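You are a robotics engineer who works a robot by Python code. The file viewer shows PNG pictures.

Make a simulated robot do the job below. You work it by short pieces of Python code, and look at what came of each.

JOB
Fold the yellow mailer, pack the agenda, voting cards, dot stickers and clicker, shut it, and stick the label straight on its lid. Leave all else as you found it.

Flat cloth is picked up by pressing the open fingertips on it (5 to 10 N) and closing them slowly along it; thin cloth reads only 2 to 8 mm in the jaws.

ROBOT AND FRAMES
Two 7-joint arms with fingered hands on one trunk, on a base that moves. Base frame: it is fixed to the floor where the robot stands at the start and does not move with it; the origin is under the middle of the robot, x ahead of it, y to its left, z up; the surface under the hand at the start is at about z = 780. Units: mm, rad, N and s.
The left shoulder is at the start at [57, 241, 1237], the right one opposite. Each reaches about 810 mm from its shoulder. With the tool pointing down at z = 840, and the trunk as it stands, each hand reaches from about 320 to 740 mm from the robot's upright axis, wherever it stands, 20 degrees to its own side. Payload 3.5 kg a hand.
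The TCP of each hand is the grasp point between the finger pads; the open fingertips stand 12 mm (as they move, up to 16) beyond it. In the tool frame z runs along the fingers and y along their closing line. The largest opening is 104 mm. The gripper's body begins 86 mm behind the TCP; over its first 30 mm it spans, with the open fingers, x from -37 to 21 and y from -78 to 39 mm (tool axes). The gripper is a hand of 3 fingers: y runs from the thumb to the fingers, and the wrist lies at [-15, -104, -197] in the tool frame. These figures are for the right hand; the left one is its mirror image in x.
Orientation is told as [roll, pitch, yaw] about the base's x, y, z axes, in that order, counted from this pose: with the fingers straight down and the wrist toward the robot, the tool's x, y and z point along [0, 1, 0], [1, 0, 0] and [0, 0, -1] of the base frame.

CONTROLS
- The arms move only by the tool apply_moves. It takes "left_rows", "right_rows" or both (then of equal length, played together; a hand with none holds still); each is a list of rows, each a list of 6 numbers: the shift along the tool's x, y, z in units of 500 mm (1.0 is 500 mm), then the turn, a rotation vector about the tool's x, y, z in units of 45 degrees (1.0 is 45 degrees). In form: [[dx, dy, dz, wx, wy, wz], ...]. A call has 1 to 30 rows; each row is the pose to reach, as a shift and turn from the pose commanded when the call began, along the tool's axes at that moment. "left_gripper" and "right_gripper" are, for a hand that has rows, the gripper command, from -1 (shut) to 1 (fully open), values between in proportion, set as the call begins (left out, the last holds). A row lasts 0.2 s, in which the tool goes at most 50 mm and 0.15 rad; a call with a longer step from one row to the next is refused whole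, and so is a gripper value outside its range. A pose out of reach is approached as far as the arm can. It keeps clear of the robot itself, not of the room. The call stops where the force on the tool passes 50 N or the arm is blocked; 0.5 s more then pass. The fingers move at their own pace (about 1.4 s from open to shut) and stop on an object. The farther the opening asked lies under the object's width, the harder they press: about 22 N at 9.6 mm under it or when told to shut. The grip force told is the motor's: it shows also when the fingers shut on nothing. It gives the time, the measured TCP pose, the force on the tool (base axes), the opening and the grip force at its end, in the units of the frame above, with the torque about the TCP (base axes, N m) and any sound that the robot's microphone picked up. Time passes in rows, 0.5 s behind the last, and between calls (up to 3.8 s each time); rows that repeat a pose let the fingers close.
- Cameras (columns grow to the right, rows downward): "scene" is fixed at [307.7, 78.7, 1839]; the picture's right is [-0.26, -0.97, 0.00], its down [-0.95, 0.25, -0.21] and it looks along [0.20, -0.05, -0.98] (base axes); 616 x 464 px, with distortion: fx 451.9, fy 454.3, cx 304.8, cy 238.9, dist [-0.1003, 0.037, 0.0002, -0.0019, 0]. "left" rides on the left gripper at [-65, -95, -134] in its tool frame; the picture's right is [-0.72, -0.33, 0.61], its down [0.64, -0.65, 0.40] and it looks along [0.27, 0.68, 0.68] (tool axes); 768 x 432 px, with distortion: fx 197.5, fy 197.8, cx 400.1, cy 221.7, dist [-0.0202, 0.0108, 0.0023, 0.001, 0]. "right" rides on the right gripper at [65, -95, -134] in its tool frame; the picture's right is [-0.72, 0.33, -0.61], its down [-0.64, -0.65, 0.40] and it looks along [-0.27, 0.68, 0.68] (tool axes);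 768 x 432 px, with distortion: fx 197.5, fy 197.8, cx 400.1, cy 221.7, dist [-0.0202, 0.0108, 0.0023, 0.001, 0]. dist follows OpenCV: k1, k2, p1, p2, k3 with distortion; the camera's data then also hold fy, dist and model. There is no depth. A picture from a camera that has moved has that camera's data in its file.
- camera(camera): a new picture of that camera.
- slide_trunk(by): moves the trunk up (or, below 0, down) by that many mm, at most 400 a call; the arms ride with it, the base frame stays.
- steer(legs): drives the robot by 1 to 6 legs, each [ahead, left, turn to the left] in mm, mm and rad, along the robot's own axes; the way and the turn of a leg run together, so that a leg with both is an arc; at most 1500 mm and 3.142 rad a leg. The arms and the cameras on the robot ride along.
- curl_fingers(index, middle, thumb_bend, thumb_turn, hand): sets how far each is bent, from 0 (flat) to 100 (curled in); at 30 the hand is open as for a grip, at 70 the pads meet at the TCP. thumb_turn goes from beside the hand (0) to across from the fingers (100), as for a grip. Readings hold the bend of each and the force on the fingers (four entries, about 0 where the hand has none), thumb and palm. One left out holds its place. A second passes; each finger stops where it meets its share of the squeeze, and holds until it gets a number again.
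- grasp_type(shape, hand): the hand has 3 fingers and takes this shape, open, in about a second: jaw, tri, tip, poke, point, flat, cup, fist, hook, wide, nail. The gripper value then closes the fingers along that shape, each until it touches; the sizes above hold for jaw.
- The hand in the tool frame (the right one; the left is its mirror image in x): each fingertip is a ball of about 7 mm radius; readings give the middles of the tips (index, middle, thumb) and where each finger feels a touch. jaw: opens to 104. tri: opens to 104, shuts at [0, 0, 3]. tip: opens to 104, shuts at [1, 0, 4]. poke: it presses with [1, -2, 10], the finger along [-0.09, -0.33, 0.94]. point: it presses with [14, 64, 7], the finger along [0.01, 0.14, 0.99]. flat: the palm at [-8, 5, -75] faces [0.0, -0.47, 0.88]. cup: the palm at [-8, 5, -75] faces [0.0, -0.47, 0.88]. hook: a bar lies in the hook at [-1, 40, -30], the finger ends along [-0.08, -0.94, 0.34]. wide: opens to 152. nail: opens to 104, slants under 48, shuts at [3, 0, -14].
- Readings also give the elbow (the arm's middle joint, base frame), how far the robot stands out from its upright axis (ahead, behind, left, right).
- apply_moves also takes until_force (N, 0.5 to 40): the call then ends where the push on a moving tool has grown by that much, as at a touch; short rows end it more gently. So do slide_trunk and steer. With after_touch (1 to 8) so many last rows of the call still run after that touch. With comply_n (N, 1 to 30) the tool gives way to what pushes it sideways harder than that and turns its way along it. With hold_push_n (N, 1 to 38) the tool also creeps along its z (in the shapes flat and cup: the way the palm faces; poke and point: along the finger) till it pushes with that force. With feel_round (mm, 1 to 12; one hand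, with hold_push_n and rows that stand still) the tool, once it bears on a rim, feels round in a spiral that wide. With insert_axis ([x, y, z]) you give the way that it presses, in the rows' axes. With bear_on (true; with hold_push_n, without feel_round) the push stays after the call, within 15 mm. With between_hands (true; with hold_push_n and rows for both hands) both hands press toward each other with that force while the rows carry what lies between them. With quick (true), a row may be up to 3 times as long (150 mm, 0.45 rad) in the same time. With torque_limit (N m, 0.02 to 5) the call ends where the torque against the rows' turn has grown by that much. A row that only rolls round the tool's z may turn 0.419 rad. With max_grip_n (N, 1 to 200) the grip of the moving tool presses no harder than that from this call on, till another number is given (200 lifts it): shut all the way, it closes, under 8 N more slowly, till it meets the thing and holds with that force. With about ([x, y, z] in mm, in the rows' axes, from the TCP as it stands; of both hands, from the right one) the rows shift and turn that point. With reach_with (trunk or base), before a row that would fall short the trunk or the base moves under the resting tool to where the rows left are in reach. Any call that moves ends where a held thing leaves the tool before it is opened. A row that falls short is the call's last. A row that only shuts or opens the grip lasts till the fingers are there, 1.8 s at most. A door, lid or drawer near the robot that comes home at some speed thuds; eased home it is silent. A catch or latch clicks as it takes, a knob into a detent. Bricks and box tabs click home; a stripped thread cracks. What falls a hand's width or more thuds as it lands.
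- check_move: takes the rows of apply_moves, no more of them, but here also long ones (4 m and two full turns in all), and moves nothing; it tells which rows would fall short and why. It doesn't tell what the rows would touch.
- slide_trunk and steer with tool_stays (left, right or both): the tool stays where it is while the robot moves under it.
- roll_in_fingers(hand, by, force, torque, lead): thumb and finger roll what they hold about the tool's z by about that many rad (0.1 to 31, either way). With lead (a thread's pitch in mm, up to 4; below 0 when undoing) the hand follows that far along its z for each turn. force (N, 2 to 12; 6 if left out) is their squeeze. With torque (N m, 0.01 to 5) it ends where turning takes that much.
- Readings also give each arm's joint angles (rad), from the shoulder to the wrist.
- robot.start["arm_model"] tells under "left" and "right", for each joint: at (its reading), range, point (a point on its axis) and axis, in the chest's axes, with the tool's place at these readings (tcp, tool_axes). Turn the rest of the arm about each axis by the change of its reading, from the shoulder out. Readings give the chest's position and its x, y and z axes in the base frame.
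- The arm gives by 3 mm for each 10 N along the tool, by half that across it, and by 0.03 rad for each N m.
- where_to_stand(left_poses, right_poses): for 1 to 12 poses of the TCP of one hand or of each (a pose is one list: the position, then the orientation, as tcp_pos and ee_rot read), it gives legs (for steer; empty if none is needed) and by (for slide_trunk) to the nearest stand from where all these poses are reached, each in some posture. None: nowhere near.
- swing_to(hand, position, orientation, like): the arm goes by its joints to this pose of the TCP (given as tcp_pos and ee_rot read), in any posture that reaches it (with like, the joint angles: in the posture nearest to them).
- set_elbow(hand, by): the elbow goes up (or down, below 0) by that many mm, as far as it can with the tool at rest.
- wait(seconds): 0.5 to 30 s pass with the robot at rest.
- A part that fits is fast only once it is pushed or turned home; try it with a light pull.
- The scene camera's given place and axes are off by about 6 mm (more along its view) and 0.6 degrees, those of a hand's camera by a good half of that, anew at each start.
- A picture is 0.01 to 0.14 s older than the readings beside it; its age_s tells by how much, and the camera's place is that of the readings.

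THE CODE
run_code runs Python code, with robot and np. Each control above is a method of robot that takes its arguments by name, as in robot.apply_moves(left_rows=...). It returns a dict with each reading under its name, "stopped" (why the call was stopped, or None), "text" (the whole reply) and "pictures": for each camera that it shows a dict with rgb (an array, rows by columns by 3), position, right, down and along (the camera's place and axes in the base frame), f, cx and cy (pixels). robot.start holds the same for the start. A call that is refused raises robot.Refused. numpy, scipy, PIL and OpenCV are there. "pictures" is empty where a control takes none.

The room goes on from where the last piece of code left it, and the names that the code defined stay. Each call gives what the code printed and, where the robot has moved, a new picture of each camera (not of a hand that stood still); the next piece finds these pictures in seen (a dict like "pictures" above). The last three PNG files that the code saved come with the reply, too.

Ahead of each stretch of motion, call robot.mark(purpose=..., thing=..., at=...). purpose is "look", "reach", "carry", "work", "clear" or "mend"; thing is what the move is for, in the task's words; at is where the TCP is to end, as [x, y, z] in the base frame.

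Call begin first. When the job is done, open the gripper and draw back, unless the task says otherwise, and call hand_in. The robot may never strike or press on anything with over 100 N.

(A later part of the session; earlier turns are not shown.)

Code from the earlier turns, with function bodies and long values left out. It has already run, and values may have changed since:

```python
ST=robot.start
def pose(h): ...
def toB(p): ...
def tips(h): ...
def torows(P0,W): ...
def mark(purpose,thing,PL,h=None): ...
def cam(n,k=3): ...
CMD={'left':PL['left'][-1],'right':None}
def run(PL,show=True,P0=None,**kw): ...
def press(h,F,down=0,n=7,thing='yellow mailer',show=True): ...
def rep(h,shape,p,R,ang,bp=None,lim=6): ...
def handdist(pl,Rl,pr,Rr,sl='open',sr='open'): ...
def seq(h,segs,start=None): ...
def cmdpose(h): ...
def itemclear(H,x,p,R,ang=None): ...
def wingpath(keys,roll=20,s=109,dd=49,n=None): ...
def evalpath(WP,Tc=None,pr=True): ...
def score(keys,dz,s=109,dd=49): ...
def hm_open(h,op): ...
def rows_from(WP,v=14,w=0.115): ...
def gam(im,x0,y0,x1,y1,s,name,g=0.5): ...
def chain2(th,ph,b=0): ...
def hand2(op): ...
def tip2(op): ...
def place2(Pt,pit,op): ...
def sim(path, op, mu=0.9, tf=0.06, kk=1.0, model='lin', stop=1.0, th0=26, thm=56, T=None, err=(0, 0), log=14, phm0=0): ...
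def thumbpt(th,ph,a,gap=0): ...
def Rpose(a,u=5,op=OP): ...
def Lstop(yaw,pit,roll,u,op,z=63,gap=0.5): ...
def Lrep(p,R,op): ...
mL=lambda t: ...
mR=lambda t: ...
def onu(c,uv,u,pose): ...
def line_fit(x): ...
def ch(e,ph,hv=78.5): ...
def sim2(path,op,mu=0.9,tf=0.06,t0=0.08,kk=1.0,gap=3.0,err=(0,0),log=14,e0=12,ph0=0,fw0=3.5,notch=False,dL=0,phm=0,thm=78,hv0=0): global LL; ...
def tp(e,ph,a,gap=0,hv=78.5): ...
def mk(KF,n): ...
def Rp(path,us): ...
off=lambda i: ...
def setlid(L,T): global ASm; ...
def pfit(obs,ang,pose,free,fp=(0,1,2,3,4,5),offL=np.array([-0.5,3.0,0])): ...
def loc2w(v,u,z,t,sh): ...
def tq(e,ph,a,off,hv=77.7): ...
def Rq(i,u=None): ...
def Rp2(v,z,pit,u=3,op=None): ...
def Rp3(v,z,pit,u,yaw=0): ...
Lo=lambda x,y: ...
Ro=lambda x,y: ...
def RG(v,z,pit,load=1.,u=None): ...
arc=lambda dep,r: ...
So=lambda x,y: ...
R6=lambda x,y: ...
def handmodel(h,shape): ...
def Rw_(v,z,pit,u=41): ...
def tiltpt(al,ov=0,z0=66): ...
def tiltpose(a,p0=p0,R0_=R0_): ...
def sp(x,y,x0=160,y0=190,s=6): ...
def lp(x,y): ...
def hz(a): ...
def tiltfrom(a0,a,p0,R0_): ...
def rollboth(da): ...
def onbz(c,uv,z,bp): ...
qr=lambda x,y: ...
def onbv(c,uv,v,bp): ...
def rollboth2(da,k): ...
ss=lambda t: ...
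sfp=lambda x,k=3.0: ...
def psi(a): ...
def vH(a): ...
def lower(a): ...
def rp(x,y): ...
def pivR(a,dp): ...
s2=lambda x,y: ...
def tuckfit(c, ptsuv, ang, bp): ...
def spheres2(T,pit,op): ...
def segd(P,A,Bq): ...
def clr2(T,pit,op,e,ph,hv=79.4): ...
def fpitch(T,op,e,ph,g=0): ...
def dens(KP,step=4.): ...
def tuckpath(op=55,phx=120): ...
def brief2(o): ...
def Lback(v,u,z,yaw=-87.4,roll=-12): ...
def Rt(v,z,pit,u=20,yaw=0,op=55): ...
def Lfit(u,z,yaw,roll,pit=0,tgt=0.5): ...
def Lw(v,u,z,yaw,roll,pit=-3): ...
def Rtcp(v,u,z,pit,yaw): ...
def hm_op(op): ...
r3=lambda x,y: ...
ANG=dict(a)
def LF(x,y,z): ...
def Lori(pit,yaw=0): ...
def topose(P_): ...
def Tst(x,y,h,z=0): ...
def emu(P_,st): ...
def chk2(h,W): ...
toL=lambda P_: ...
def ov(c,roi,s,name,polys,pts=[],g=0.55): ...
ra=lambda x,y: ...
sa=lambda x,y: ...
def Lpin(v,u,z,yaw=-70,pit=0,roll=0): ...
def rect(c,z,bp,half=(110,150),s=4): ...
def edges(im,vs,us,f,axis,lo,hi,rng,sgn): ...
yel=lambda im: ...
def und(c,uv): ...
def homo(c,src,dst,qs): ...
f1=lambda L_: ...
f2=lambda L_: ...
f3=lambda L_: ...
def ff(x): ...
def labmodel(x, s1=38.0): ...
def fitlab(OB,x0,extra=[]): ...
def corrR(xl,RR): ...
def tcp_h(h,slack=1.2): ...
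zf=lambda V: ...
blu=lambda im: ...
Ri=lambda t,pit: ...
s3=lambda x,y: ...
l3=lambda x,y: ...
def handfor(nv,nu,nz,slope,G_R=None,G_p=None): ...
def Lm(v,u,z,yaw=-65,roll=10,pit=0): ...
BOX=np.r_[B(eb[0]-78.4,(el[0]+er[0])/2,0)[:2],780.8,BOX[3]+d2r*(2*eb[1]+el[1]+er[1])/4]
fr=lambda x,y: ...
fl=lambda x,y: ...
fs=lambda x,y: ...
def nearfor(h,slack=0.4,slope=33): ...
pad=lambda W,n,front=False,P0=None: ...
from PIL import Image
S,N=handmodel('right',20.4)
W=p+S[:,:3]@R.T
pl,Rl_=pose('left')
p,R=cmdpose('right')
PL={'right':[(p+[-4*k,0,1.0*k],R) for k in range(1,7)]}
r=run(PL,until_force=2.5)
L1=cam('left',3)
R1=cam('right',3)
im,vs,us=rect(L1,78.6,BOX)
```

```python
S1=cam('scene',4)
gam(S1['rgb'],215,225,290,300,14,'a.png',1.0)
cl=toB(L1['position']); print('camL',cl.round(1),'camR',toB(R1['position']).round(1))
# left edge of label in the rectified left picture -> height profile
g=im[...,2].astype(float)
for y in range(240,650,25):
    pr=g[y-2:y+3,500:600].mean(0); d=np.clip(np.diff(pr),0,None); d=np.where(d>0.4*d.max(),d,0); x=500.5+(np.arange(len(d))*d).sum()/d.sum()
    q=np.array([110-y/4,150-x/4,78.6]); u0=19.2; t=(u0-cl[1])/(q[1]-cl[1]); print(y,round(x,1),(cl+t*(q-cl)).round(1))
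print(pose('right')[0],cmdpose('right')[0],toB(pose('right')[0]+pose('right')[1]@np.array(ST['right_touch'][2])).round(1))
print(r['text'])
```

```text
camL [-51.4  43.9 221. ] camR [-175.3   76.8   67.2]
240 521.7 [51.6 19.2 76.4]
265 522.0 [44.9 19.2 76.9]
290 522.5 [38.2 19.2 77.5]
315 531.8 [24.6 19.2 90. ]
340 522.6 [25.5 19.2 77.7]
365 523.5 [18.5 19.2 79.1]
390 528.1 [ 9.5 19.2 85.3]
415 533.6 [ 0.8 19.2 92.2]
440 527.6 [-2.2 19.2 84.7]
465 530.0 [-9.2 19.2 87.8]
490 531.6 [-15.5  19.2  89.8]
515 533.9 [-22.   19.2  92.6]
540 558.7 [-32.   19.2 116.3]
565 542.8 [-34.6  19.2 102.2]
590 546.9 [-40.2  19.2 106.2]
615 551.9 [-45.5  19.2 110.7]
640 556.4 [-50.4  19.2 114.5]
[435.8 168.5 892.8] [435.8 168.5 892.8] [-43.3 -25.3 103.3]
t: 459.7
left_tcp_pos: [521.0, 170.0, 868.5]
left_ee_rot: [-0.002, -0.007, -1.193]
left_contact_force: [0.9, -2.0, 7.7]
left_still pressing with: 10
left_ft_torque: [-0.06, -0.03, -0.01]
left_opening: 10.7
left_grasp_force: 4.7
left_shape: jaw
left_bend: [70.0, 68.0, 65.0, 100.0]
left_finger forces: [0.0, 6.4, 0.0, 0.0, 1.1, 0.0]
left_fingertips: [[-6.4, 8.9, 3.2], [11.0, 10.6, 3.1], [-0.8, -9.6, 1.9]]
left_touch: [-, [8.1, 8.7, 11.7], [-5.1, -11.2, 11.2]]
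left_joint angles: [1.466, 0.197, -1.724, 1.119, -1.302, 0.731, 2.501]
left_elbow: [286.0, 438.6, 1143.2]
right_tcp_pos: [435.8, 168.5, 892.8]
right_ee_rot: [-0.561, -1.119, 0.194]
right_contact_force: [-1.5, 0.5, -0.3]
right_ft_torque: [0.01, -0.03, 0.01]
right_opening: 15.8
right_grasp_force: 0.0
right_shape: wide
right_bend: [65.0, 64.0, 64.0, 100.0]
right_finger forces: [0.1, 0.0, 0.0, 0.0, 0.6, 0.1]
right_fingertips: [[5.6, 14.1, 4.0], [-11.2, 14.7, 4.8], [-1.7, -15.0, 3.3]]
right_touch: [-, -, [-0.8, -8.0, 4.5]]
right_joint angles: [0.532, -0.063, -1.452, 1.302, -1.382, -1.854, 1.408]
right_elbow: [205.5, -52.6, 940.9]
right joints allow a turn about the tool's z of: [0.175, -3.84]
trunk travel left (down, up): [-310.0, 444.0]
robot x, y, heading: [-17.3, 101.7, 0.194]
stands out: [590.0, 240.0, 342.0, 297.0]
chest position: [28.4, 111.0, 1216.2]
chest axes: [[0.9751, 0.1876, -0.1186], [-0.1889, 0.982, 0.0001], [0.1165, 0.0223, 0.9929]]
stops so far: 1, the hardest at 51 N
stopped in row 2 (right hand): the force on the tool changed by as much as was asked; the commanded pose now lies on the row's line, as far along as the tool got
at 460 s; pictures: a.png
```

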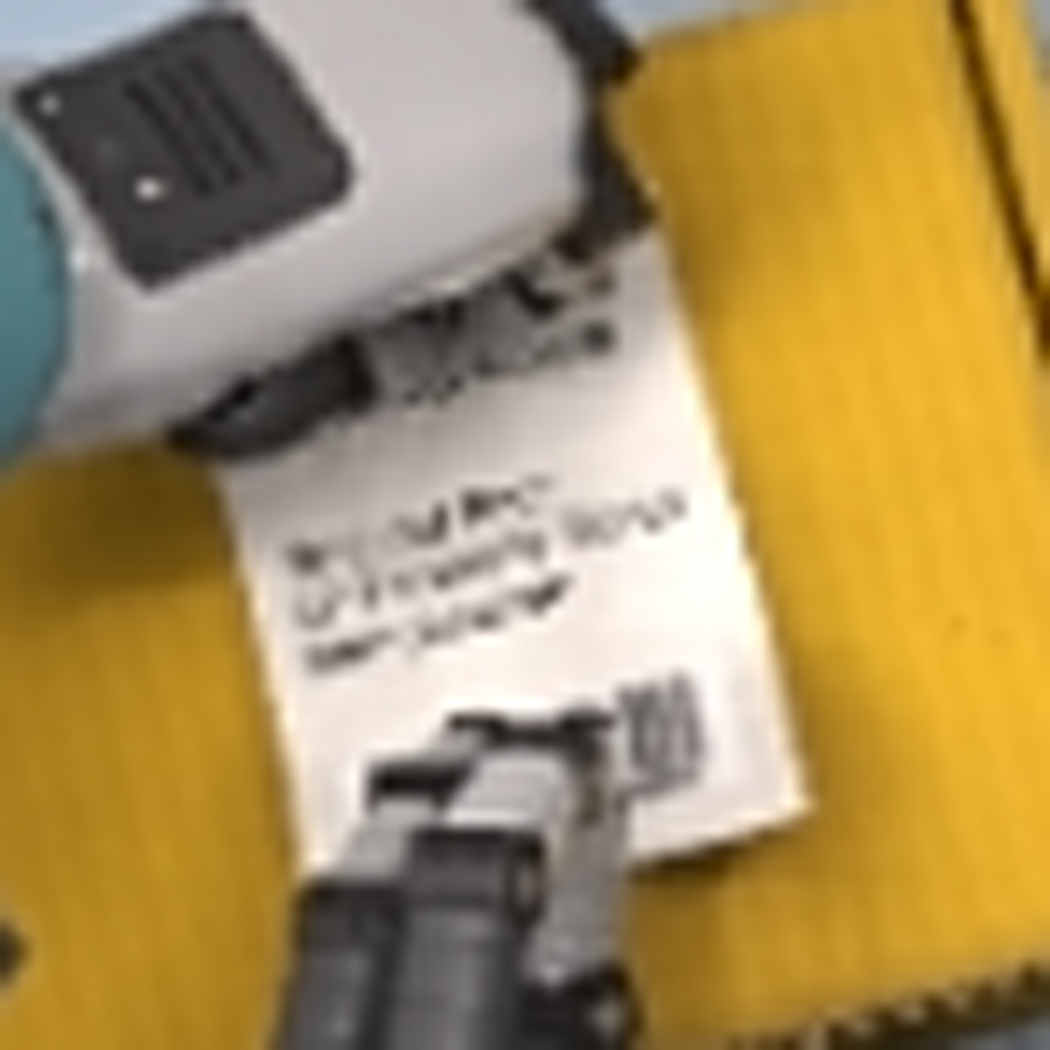

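```python
pr,Rr_=pose('right')
for yaw in (-60,-68,-80,-90,-100):
  for v in (2,-4):
    out=[]
    for z in (108,95,84):
        pl,Rl_=Lpin(v,-21,z,yaw); out.append(handdist(pl,Rl_,pr,Rr_,10,16))
    T=np.array(ST['left_fingertips']); print(yaw,v,[(a,str(b),str(c)) for a,b,c in out],[toB(pl+Rl_@t)[:2].round(0) for t in T])
print([j['range'] for j in robot.start['arm_model']['left']['joints']] if 'joints' in robot.start['arm_model']['left'] else robot.start['arm_model']['left'])
```

```text
-60 2 [(9.0, 'thumb', 'index'), (7.3, 'thumb', 'index'), (4.8, 'thumb', 'index')] [array([  1., -32.]), array([ 17., -25.]), array([ -3., -13.])]
-60 -4 [(3.9, 'thumb', 'index'), (2.7, 'thumb', 'index'), (0.6, 'thumb', 'index')] [array([ -5., -32.]), array([ 11., -25.]), array([ -9., -13.])]
-68 2 [(12.7, 'thumb', 'index'), (11.5, 'thumb', 'index'), (8.9, 'thumb', 'index')] [array([ -1., -32.]), array([ 16., -27.]), array([ -2., -12.])]
-68 -4 [(7.6, 'thumb', 'index'), (6.8, 'thumb', 'index'), (4.5, 'thumb', 'index')] [array([ -7., -32.]), array([ 10., -27.]), array([ -8., -12.])]
-80 2 [(18.3, 'thumb', 'index'), (17.7, 'thumb', 'index'), (15.1, 'thumb', 'index')] [array([ -3., -31.]), array([ 15., -30.]), array([ -0., -12.])]
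-80 -4 [(13.1, 'thumb', 'index'), (12.7, 'thumb', 'index'), (10.4, 'thumb', 'index')] [array([ -9., -31.]), array([  9., -30.]), array([ -6., -12.])]
-90 2 [(20.9, 'index', 'middle'), (22.4, 'index', 'middle'), (20.0, 'thumb', 'index')] [array([ -4., -30.]), array([ 13., -32.]), array([  1., -11.])]
-90 -4 [(15.6, 'index', 'middle'), (17.5, 'thumb', 'index'), (15.1, 'thumb', 'index')] [array([-10., -30.]), array([  7., -32.]), array([ -5., -11.])]
-100 2 [(15.7, 'index', 'middle'), (16.7, 'index', 'middle'), (16.4, 'index', 'middle')] [array([ -6., -29.]), array([ 11., -33.]), array([  3., -11.])]
-100 -4 [(10.8, 'index', 'middle'), (12.3, 'index', 'middle'), (12.5, 'index', 'middle')] [array([-12., -29.]), array([  5., -33.]), array([ -3., -11.])]
{'at': [-0.20647, 0.61436, 0.12531, 2.47697, 0.4496, -1.46835, 0.40352], 'range': [[-1.15192, 2.96706], [-0.40143, 2.56563], [-2.56563, 2.56563], [0.03491, 2.51327], [-2.86234, 2.86234], [-2.00713, 2.00713], [-3.00197, 3.00197]], 'point': [[20.0, 173.5, 0.0], [20.0, 240.5, 0.0], [4.8, 292.7, -72.4], [-2.2, 417.3, -245.0], [83.0, 395.0, -213.4], [223.1, 321.0, -109.8], [260.5, 321.0, -150.1]], 'axis': [[0.0, -1.0, 0.0], [0.9787, 0.0, -0.2051], [0.1676, -0.5764, 0.7998], [0.0051, -0.8108, -0.5854], [-0.7399, 0.3907, -0.5476], [-0.2878, -0.9196, -0.2673], [-0.6805, 0.0, 0.7327]], 'slides': [False, False, False, False, False, False, False], 'tcp': [347.2, 305.9, -295.3], 'tool_axes': [[0.0, 1.0, 0.0], [0.9947, 0.0, 0.1025], [0.1025, 0.0, -0.9947]]}
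at 460 s; pictures: none, as the robot has not moved
```

```python
pl,Rl_=pose('left'); pr,Rr_=pose('right'); CMD['left']=None; CMD['right']=None
WL=[(pl+[-2,0,14],Rl_),Lpin(22,-21,106,-78),Lpin(2,-21,104,-87),Lpin(1,-21,98,-87)]
rowsL=seq('left',[(WL,16,0.09,2)],start=(pl,Rl_)); n=len(rowsL)
rowsR=[(pr+np.array([2.5,0.5,-4.5])*min(1,(k+1)/(n-2)),Rr_) for k in range(n)]
PL={'left':rowsL,'right':rowsR}
for (a,Ra),(b,Rb) in zip(rowsL,rowsR): print(toB(a).round(0),toB(b).round(1),handdist(a,Ra,b,Rb,10,16))
print(rep('right',16,*rowsR[-1],ANG,BOX,lim=12))
c=robot.check_move(left_rows=torows((pl,Rl_),rowsL),right_rows=torows((pr,Rr_),rowsR)); print(c['text'])
if 'every row is in reach' in c['text']:
    mark('reach','label',PL,'left'); r=run(PL,P0={'left':(pl,Rl_),'right':(pr,Rr_)})
    print([toB(t).round(1) for t in tips('right')], ST['right_touch'])
    L1=cam('left',3); R1=cam('right',3)
    gam(L1['rgb'],360,100,640,360,4,'a.png',1.0); gam(R1['rgb'],290,180,470,340,6,'b.png',0.8)
    im,vs,us=rect(L1,78.6,BOX); Image.fromarray(im.clip(0,255).astype('uint8')).save('c.png')
```

```text
[ 41. -21.  94.] [-43.  -22.1 111.1] (45.0, np.str_('thumb'), np.str_('index'))
[ 36. -21. 103.] [-42.5 -22.  110.2] (42.6, np.str_('thumb'), np.str_('index'))
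[ 28. -21. 107.] [-42.  -21.9 109.3] (37.4, np.str_('thumb'), np.str_('index'))
[ 19. -21. 109.] [-41.5 -21.8 108.4] (31.7, np.str_('thumb'), np.str_('index'))
[ 10. -21. 109.] [-41.  -21.7 107.5] (24.3, np.str_('thumb'), np.str_('index'))
[  2. -21. 106.] [-41.  -21.7 107.5] (18.9, np.str_('thumb'), np.str_('index'))
[  1. -21. 102.] [-41.  -21.7 107.5] (18.1, np.str_('thumb'), np.str_('index'))
{'front/thumb': 3.7, 'lid/thumb': 6.0, 'tuck/thumb': 6.8}
every row is in reach
left fingertips at the last pose, as now bent (base frame): [[474.0, 161.0, 875.0], [491.0, 160.0, 875.0], [478.0, 178.0, 876.0]]
right fingertips at the last pose, as now bent (base frame): [[448.0, 177.0, 898.0], [443.0, 161.0, 902.0], [432.0, 168.0, 873.0]]
t 460.7 stopped: stopped in row 3 (left hand): the held thing left the tool; the commanded pose is now the measured one {}
  l box [ 38.5 -20.1  92.1] rot [-0.   -0.   -1.21] F [-0.7, 0.2, -0.5] T [-0.01, 0.02, 0.0] open 9.8 grip 0.1 ff [0.0, 0.0, 0.0, 0.0, 0.0, 0.0] q [ 1.48  0.21 -1.72  1.15 -1.3   0.74  2.5 ]
  r box [-44.2 -21.2 110.5] rot [-0.56 -1.12  0.19] F [-0.4, -0.7, 0.1] T [-0.04, 0.0, 0.01] open 16.5 grip 0.0 ff [0.0, 0.1, 0.0, 0.0, 0.5, 0.0] q [ 0.53 -0.07 -1.45  1.29 -1.38 -1.85  1.42]
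  >> ['stops so far: 1, the hardest at 51 N', 'stopped in row 3 (left hand): the held thing left the tool; the commanded pose is now the measured one']
[array([-33. , -16.4, 120.4]), array([-37.3, -32.1, 124.6]), array([-49.1, -24.8,  95. ])] [None, None, [0.1, -10.2, 5.6]]
at 461 s; pictures: scene, left, a.png, b.png, c.png
```

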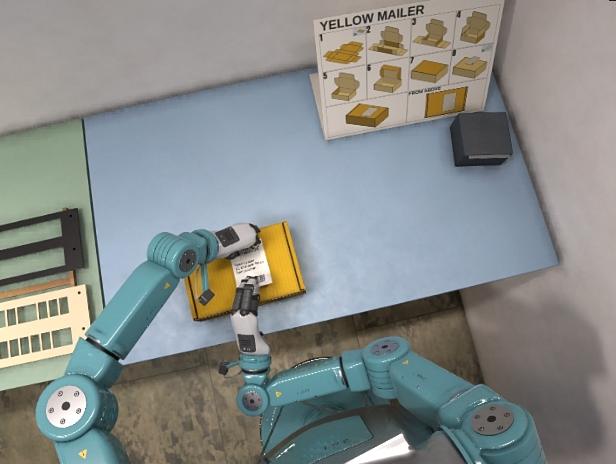

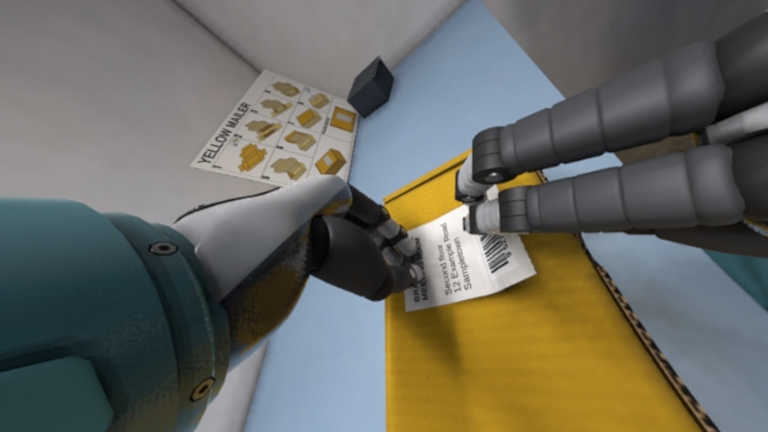

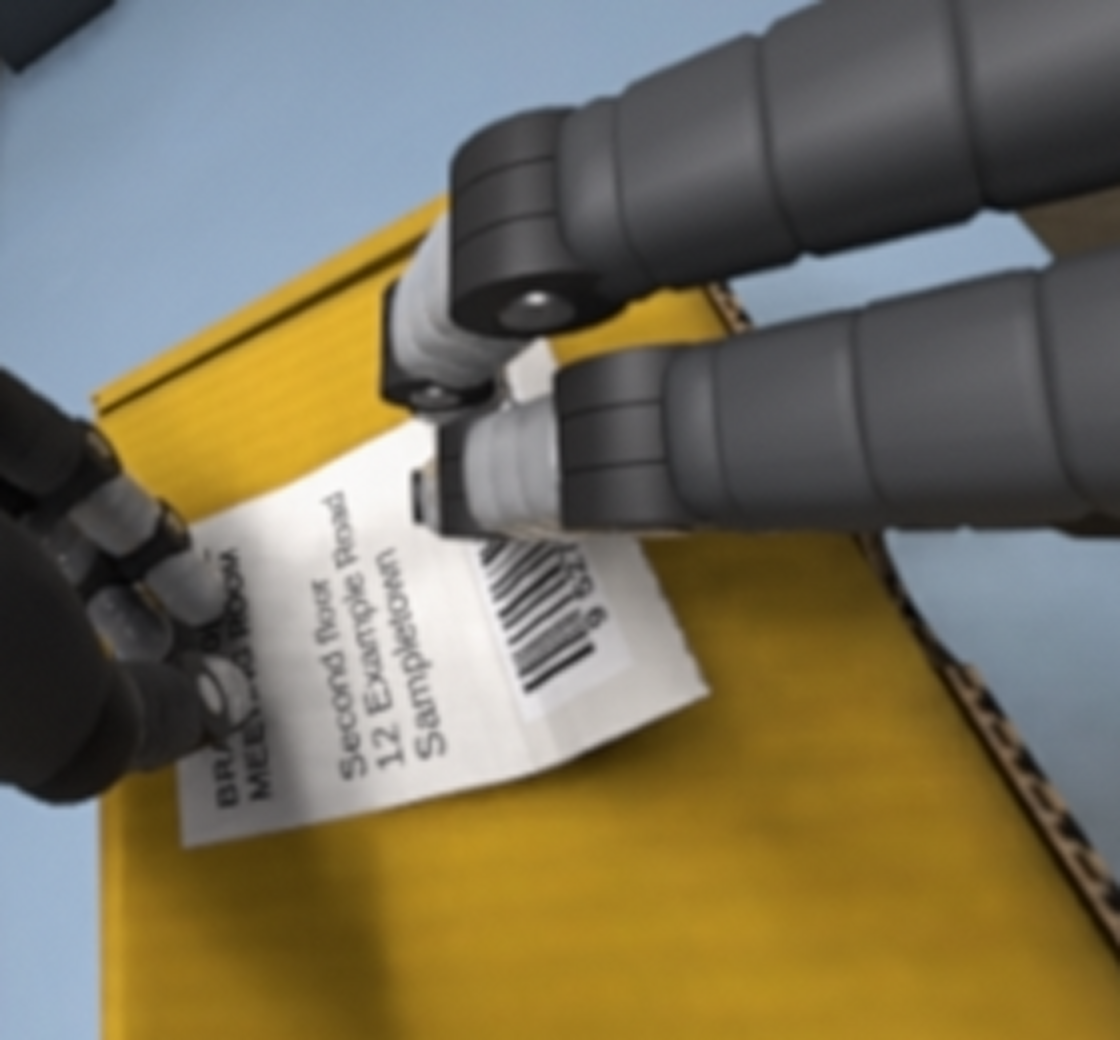

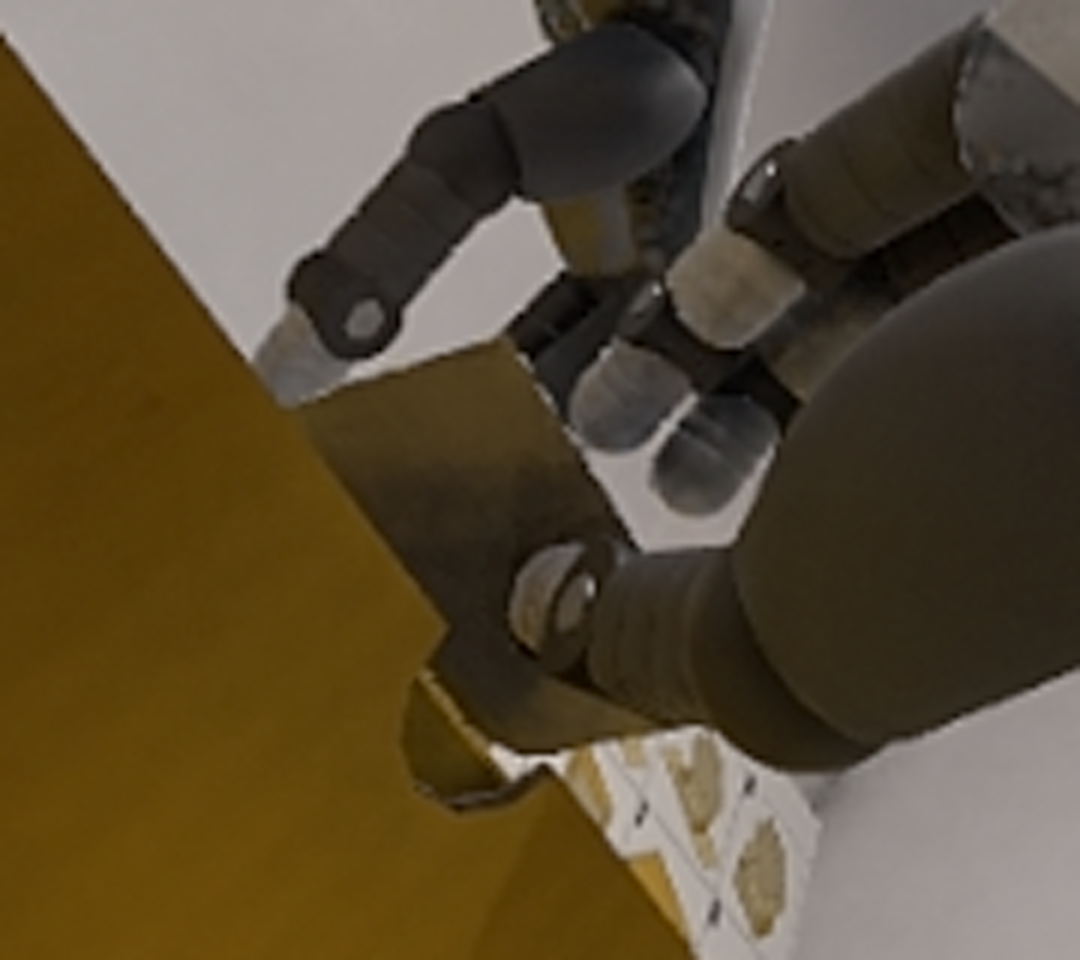

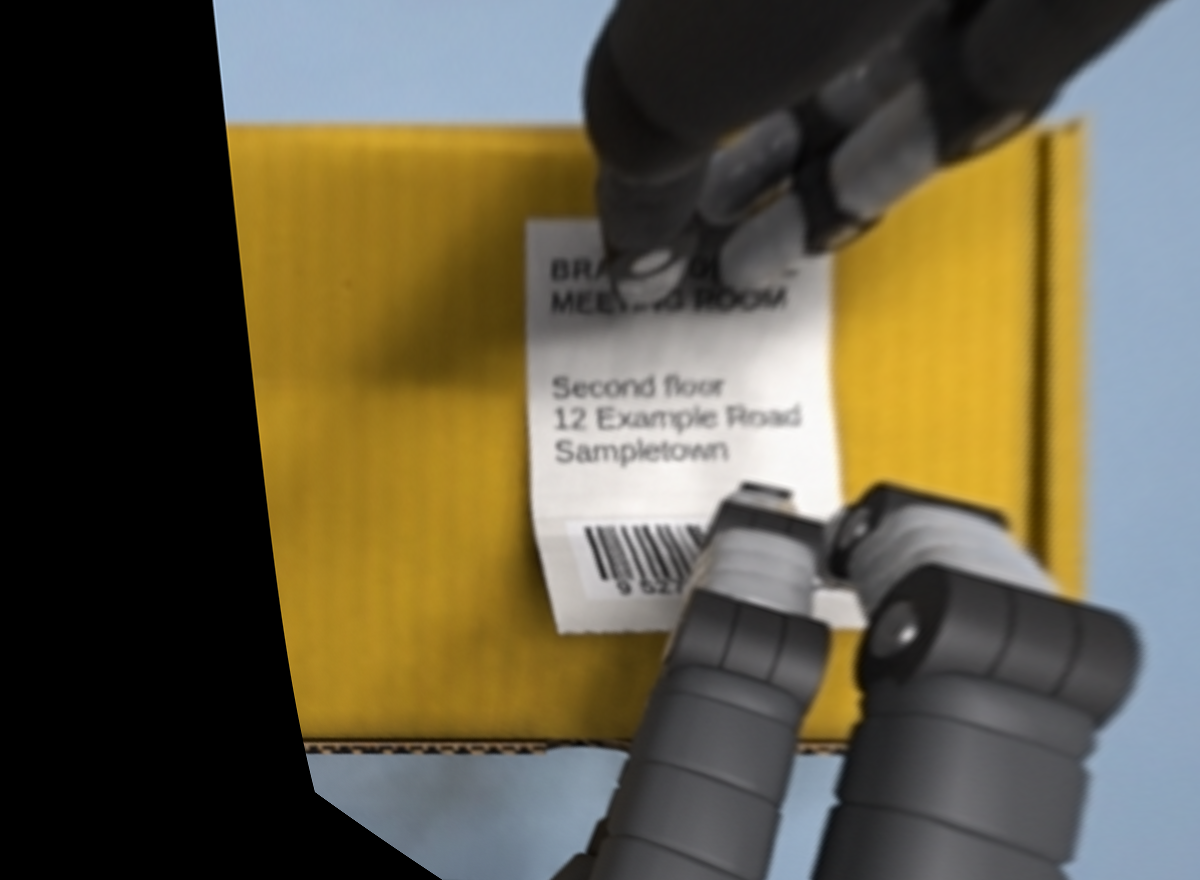

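```python
pl,Rl_=pose('left'); pr,Rr_=pose('right'); CMD['left']=None; CMD['right']=None
WL=[Lpin(24,-21,101,-77),Lpin(3,-21,101,-87),Lpin(1,-21,95,-87)]
rowsL=seq('left',[(WL,16,0.09,2)],start=(pl,Rl_)); n=len(rowsL)
rowsR=[(pr+np.array([2.5,0,-1.5])*min(1,(k+1)/(n-1)),Rr_) for k in range(n)]
PL={'left':rowsL,'right':rowsR}
for (a,Ra),(b,Rb) in zip(rowsL,rowsR): print(toB(a).round(0),toB(b).round(1),handdist(a,Ra,b,Rb,10,16))
mark('reach','label',PL,'left'); r=run(PL,P0={'left':(pl,Rl_),'right':(pr,Rr_)})
print([toB(t).round(1) for t in tips('right')], ST['right_touch'],[toB(t).round(1) for t in tips('left')])
L1=cam('left',3); R1=cam('right',3)
gam(L1['rgb'],360,100,640,360,4,'a.png',1.0); gam(R1['rgb'],290,180,470,340,6,'b.png',0.8)
im,vs,us=rect(L1,78.6,BOX); Image.fromarray(im.clip(0,255).astype('uint8')).save('c.png')
```

```text
[ 33. -20.  97.] [-43.6 -21.2 110.1] (40.9, np.str_('thumb'), np.str_('index'))
[ 24. -21. 103.] [-42.9 -21.2 109.8] (35.1, np.str_('thumb'), np.str_('index'))
[ 14. -21. 105.] [-42.3 -21.2 109.4] (28.3, np.str_('thumb'), np.str_('index'))
[  4. -21. 104.] [-41.7 -21.2 109. ] (21.0, np.str_('thumb'), np.str_('index'))
[  1. -21.  99.] [-41.7 -21.2 109. ] (18.1, np.str_('thumb'), np.str_('index'))
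t 462.5 stopped: None {}
  l box [  0.8 -20.7 100.4] rot [ 0.    0.   -1.51] F [0.5, -0.4, -0.7] T [0.02, -0.01, -0.04] open 10.3 grip 0.0 ff [0.1, 0.1, 0.0, 0.1, 0.1, 0.0] q [ 1.46  0.24 -1.66  1.21 -1.22  0.9   2.2 ]
  r box [-41.9 -19.7 110. ] rot [-0.56 -1.12  0.19] F [0.9, -0.5, -0.7] T [0.0, -0.02, 0.03] open 17.0 grip 0.0 ff [0.0, 0.1, 0.0, 0.1, 0.3, 0.1] q [ 0.53 -0.07 -1.45  1.28 -1.38 -1.85  1.42]
  >> ['stops so far: 1, the hardest at 51 N']
[array([-30.7, -14.9, 119.9]), array([-34.9, -30.6, 124.1]), array([-46.5, -21.6,  93.4])] [None, None, [1.9, -10.8, 7.8]] [array([ -4.8, -33.1,  96.6]), array([ 12. , -31.3,  96.1]), array([ 0.4, -7.6, 97.8])]
at 463 s; pictures: scene, left, a.png, b.png, c.png
```

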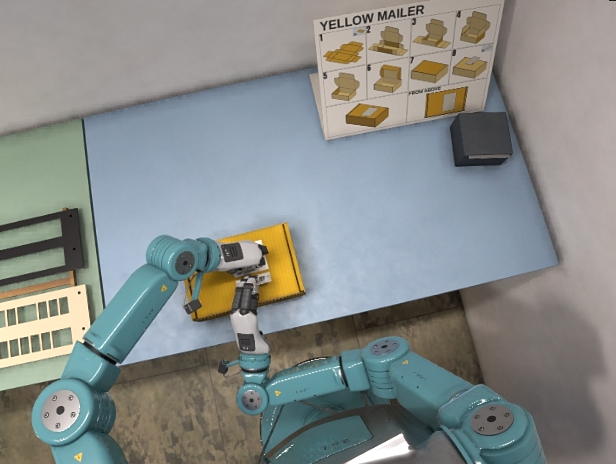

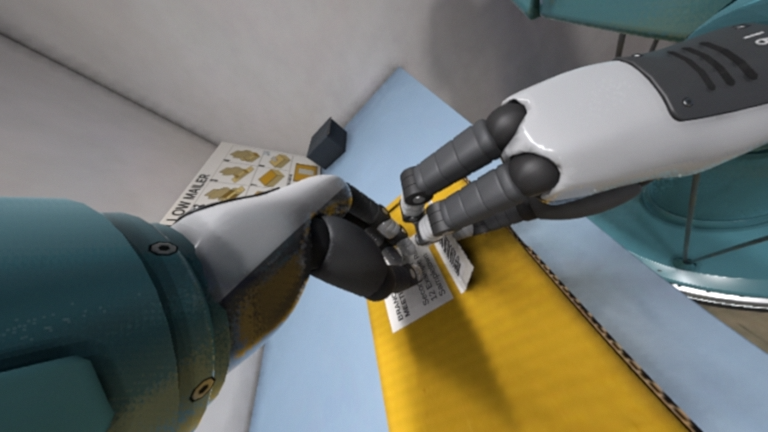

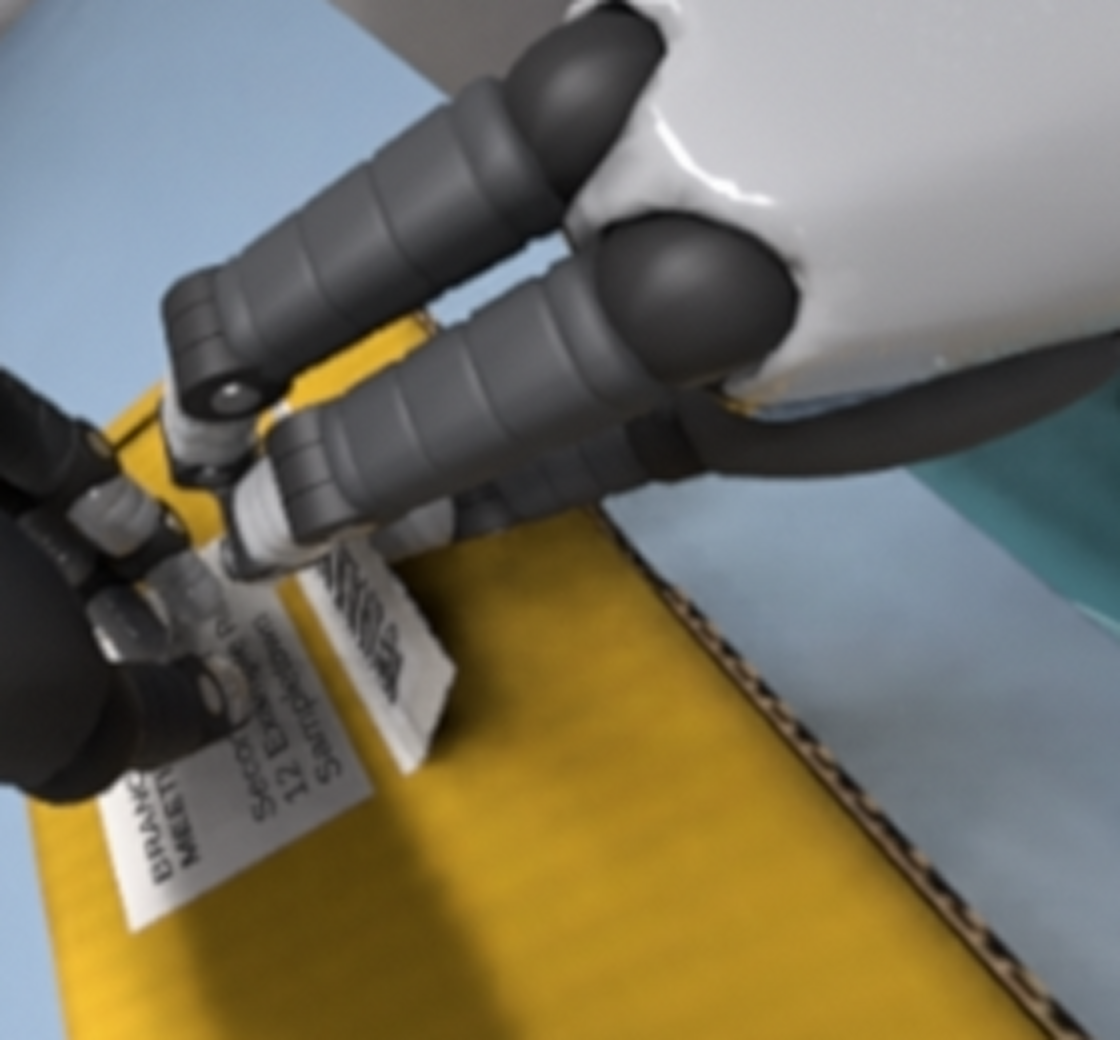

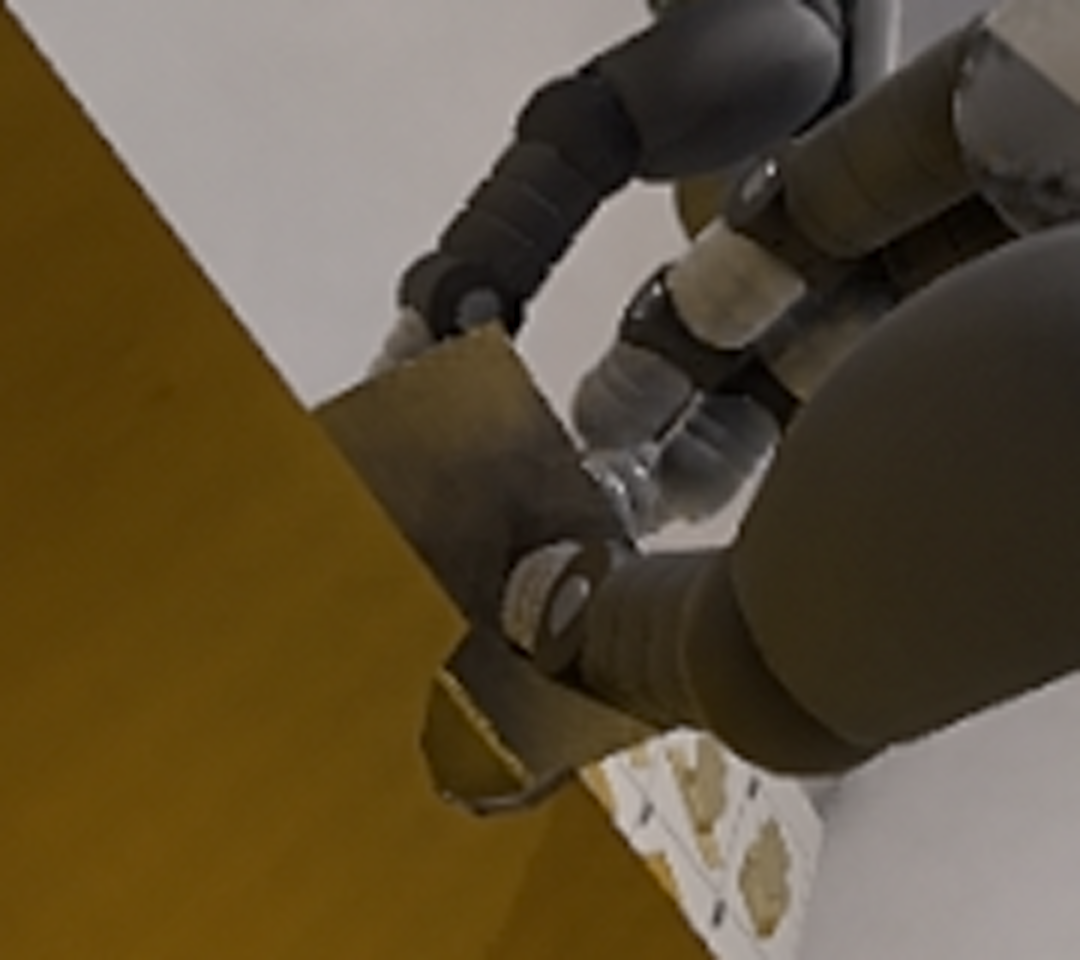

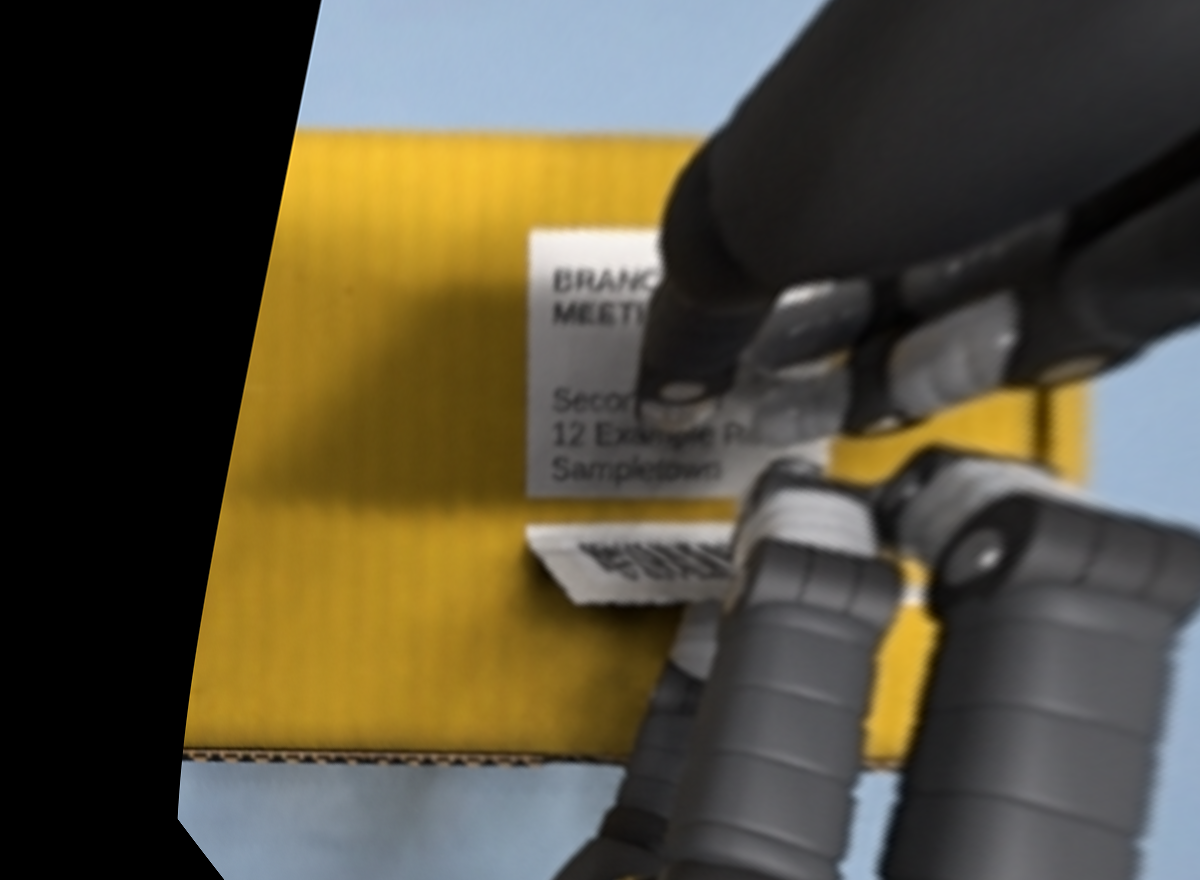

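```python
r=press('left',12,down=15,n=9,thing='label')
pl,Rl_=pose('left')
print([toB(t).round(1) for t in tips('left')], [toB(pl+Rl_@np.array(t)).round(1) for t in ST['left_touch'] if t is not None])
print([toB(t).round(1) for t in tips('right')], ST['right_touch'])
L1=cam('left',3); R1=cam('right',3)
gam(L1['rgb'],360,140,560,340,5,'a.png',1.0); gam(R1['rgb'],290,180,470,340,6,'b.png',0.8)
im,vs,us=rect(L1,77,BOX); Image.fromarray(im.clip(0,255).astype('uint8')).save('c.png')
```

```text
t 464.9 stopped: None {}
  l box [  0.7 -21.9  86.4] rot [ 0.   -0.   -1.51] F [-1.9, 0.4, 12.0] T [0.15, 0.02, 0.05] open 10.8 grip 0.0 ff [0.1, 2.7, 0.0, 0.1, 9.2, 0.0] q [ 1.43  0.23 -1.66  1.18 -1.22  0.89  2.17]
  r box [-44.  -20.6 109.4] rot [-0.56 -1.12  0.2 ] F [0.8, 0.1, 0.5] T [0.05, 0.0, -0.02] open 17.4 grip 0.1 ff [0.1, 0.0, 0.0, 0.0, 0.0, 0.0] q [ 0.53 -0.07 -1.45  1.28 -1.38 -1.85  1.42]
  >> ['stops so far: 1, the hardest at 51 N']
[array([ -4.8, -34.3,  82.6]), array([ 11.9, -32.5,  82.2]), array([ 0.2, -8.8, 83.8])] [array([ 12.8, -31. ,  75. ]), array([-4.8, -5.4, 73.7])]
[array([-32.8, -15.7, 119.3]), array([-37. , -31.5, 123.4]), array([-48.1, -22.1,  94.9])] [None, None, [1.9, -10.8, 7.8]]
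at 465 s; pictures: scene, left, a.png, b.png, c.png
```

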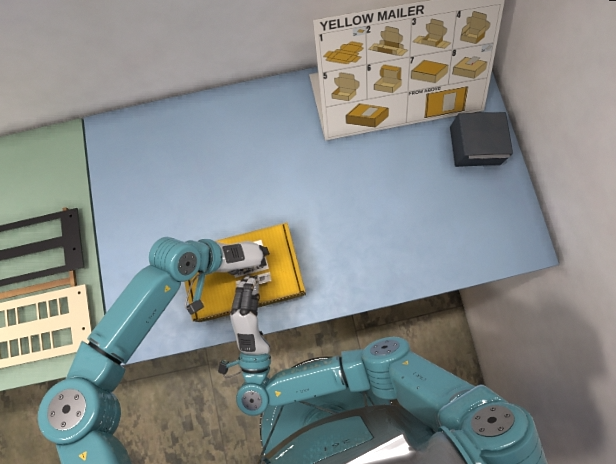

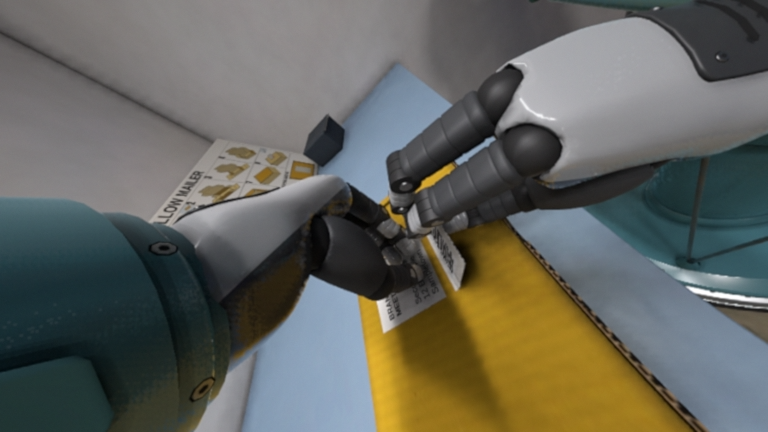

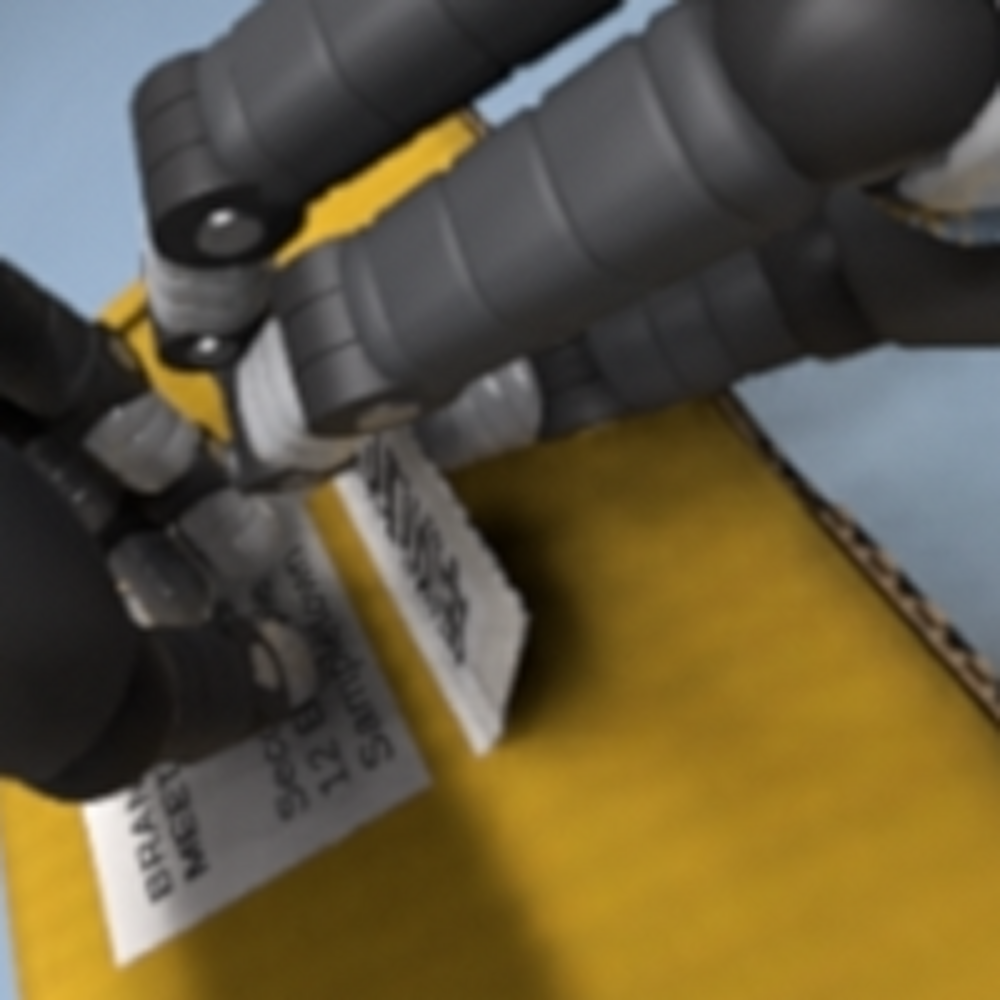

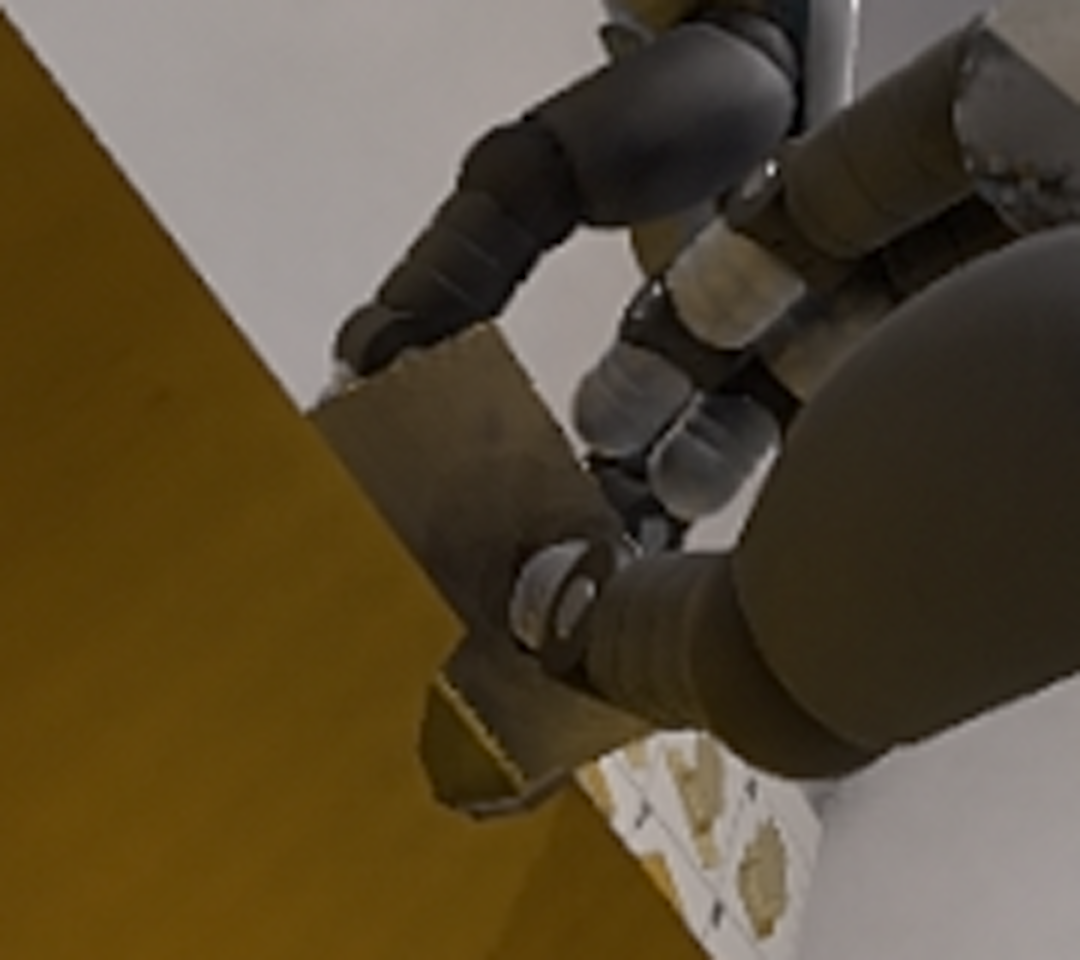

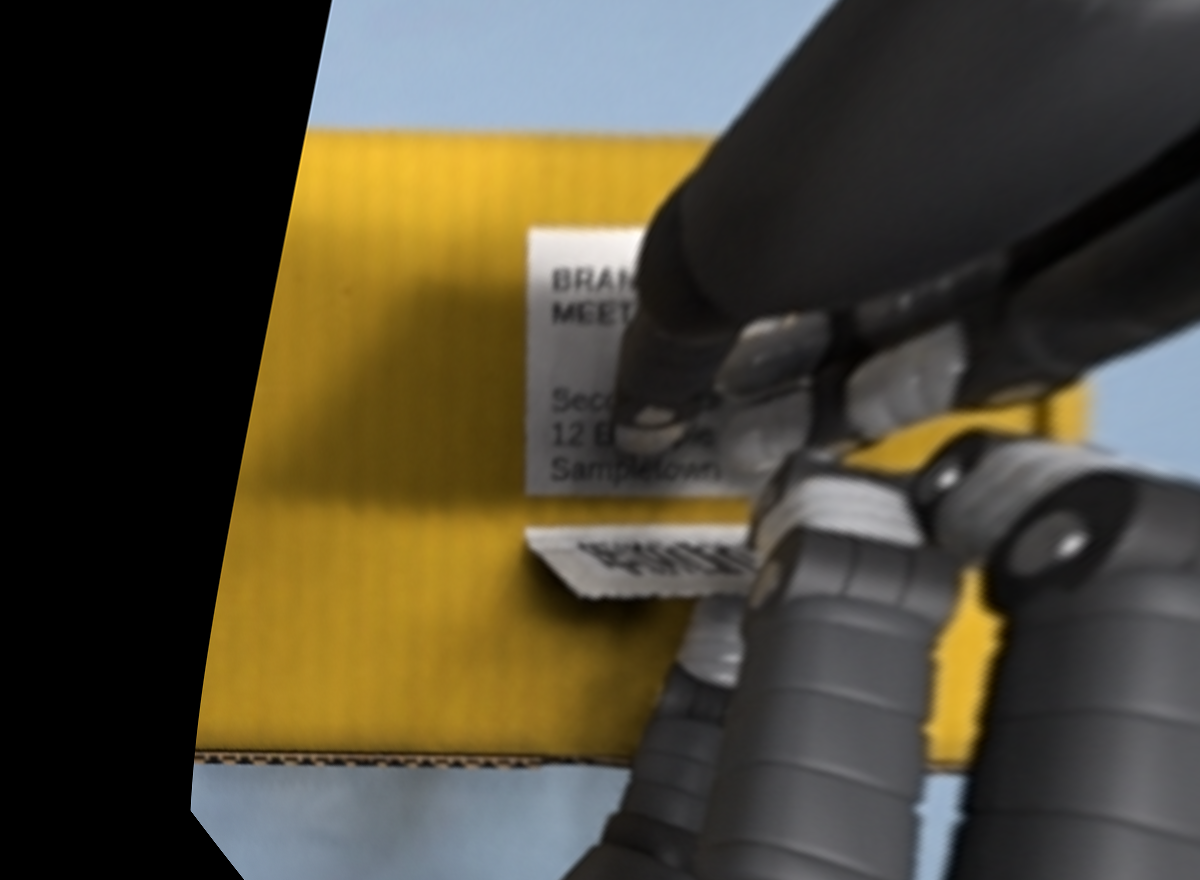

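```python
p,R=pose('right'); CMD['right']=None
PL={'right':[(p+[-5*k,0,1.3*k],R) for k in range(1,6)]}
print([rep('right',17,*w,ANG,BOX,lim=8) for w in PL['right']])
mark('clear','label',PL); r=run(PL,P0={'right':(p,R)},until_force=4)
print([toB(t).round(1) for t in tips('right')], r.get('right_touch'))
L1=cam('left',3); R1=cam('right',3)
gam(L1['rgb'],360,140,560,340,5,'a.png',1.0); gam(R1['rgb'],290,180,470,340,6,'b.png',0.8)
im,vs,us=rect(L1,77,BOX); Image.fromarray(im.clip(0,255).astype('uint8')).save('c.png')
```

```text
[{'front/thumb': 6.3}, {'front/thumb': 6.9}, {}, {}, {}]
t 466.3 stopped: None {}
  l box [  0.7 -21.9  86.4] rot [ 0.   -0.   -1.51] F [-3.1, 0.1, 11.5] T [0.15, 0.03, 0.02] open 10.9 grip 0.1 ff [0.0, 2.9, 0.1, 0.0, 9.1, 0.0] q [ 1.43  0.23 -1.66  1.18 -1.22  0.89  2.17]
  r box [-68.8 -21.2 116.8] rot [-0.56 -1.12  0.2 ] F [0.3, -0.3, 1.2] T [0.03, 0.0, 0.02] open 17.4 grip 0.0 ff [0.0, 0.1, 0.0, 0.0, 0.1, 0.0] q [ 0.5  -0.06 -1.48  1.35 -1.42 -1.89  1.36]
  >> ['stops so far: 1, the hardest at 51 N']
[array([-57.6, -16.3, 126.7]), array([-61.8, -32.1, 130.8]), array([-73. , -22.7, 102.3])] None
at 466 s; pictures: scene, right, a.png, b.png, c.png
```

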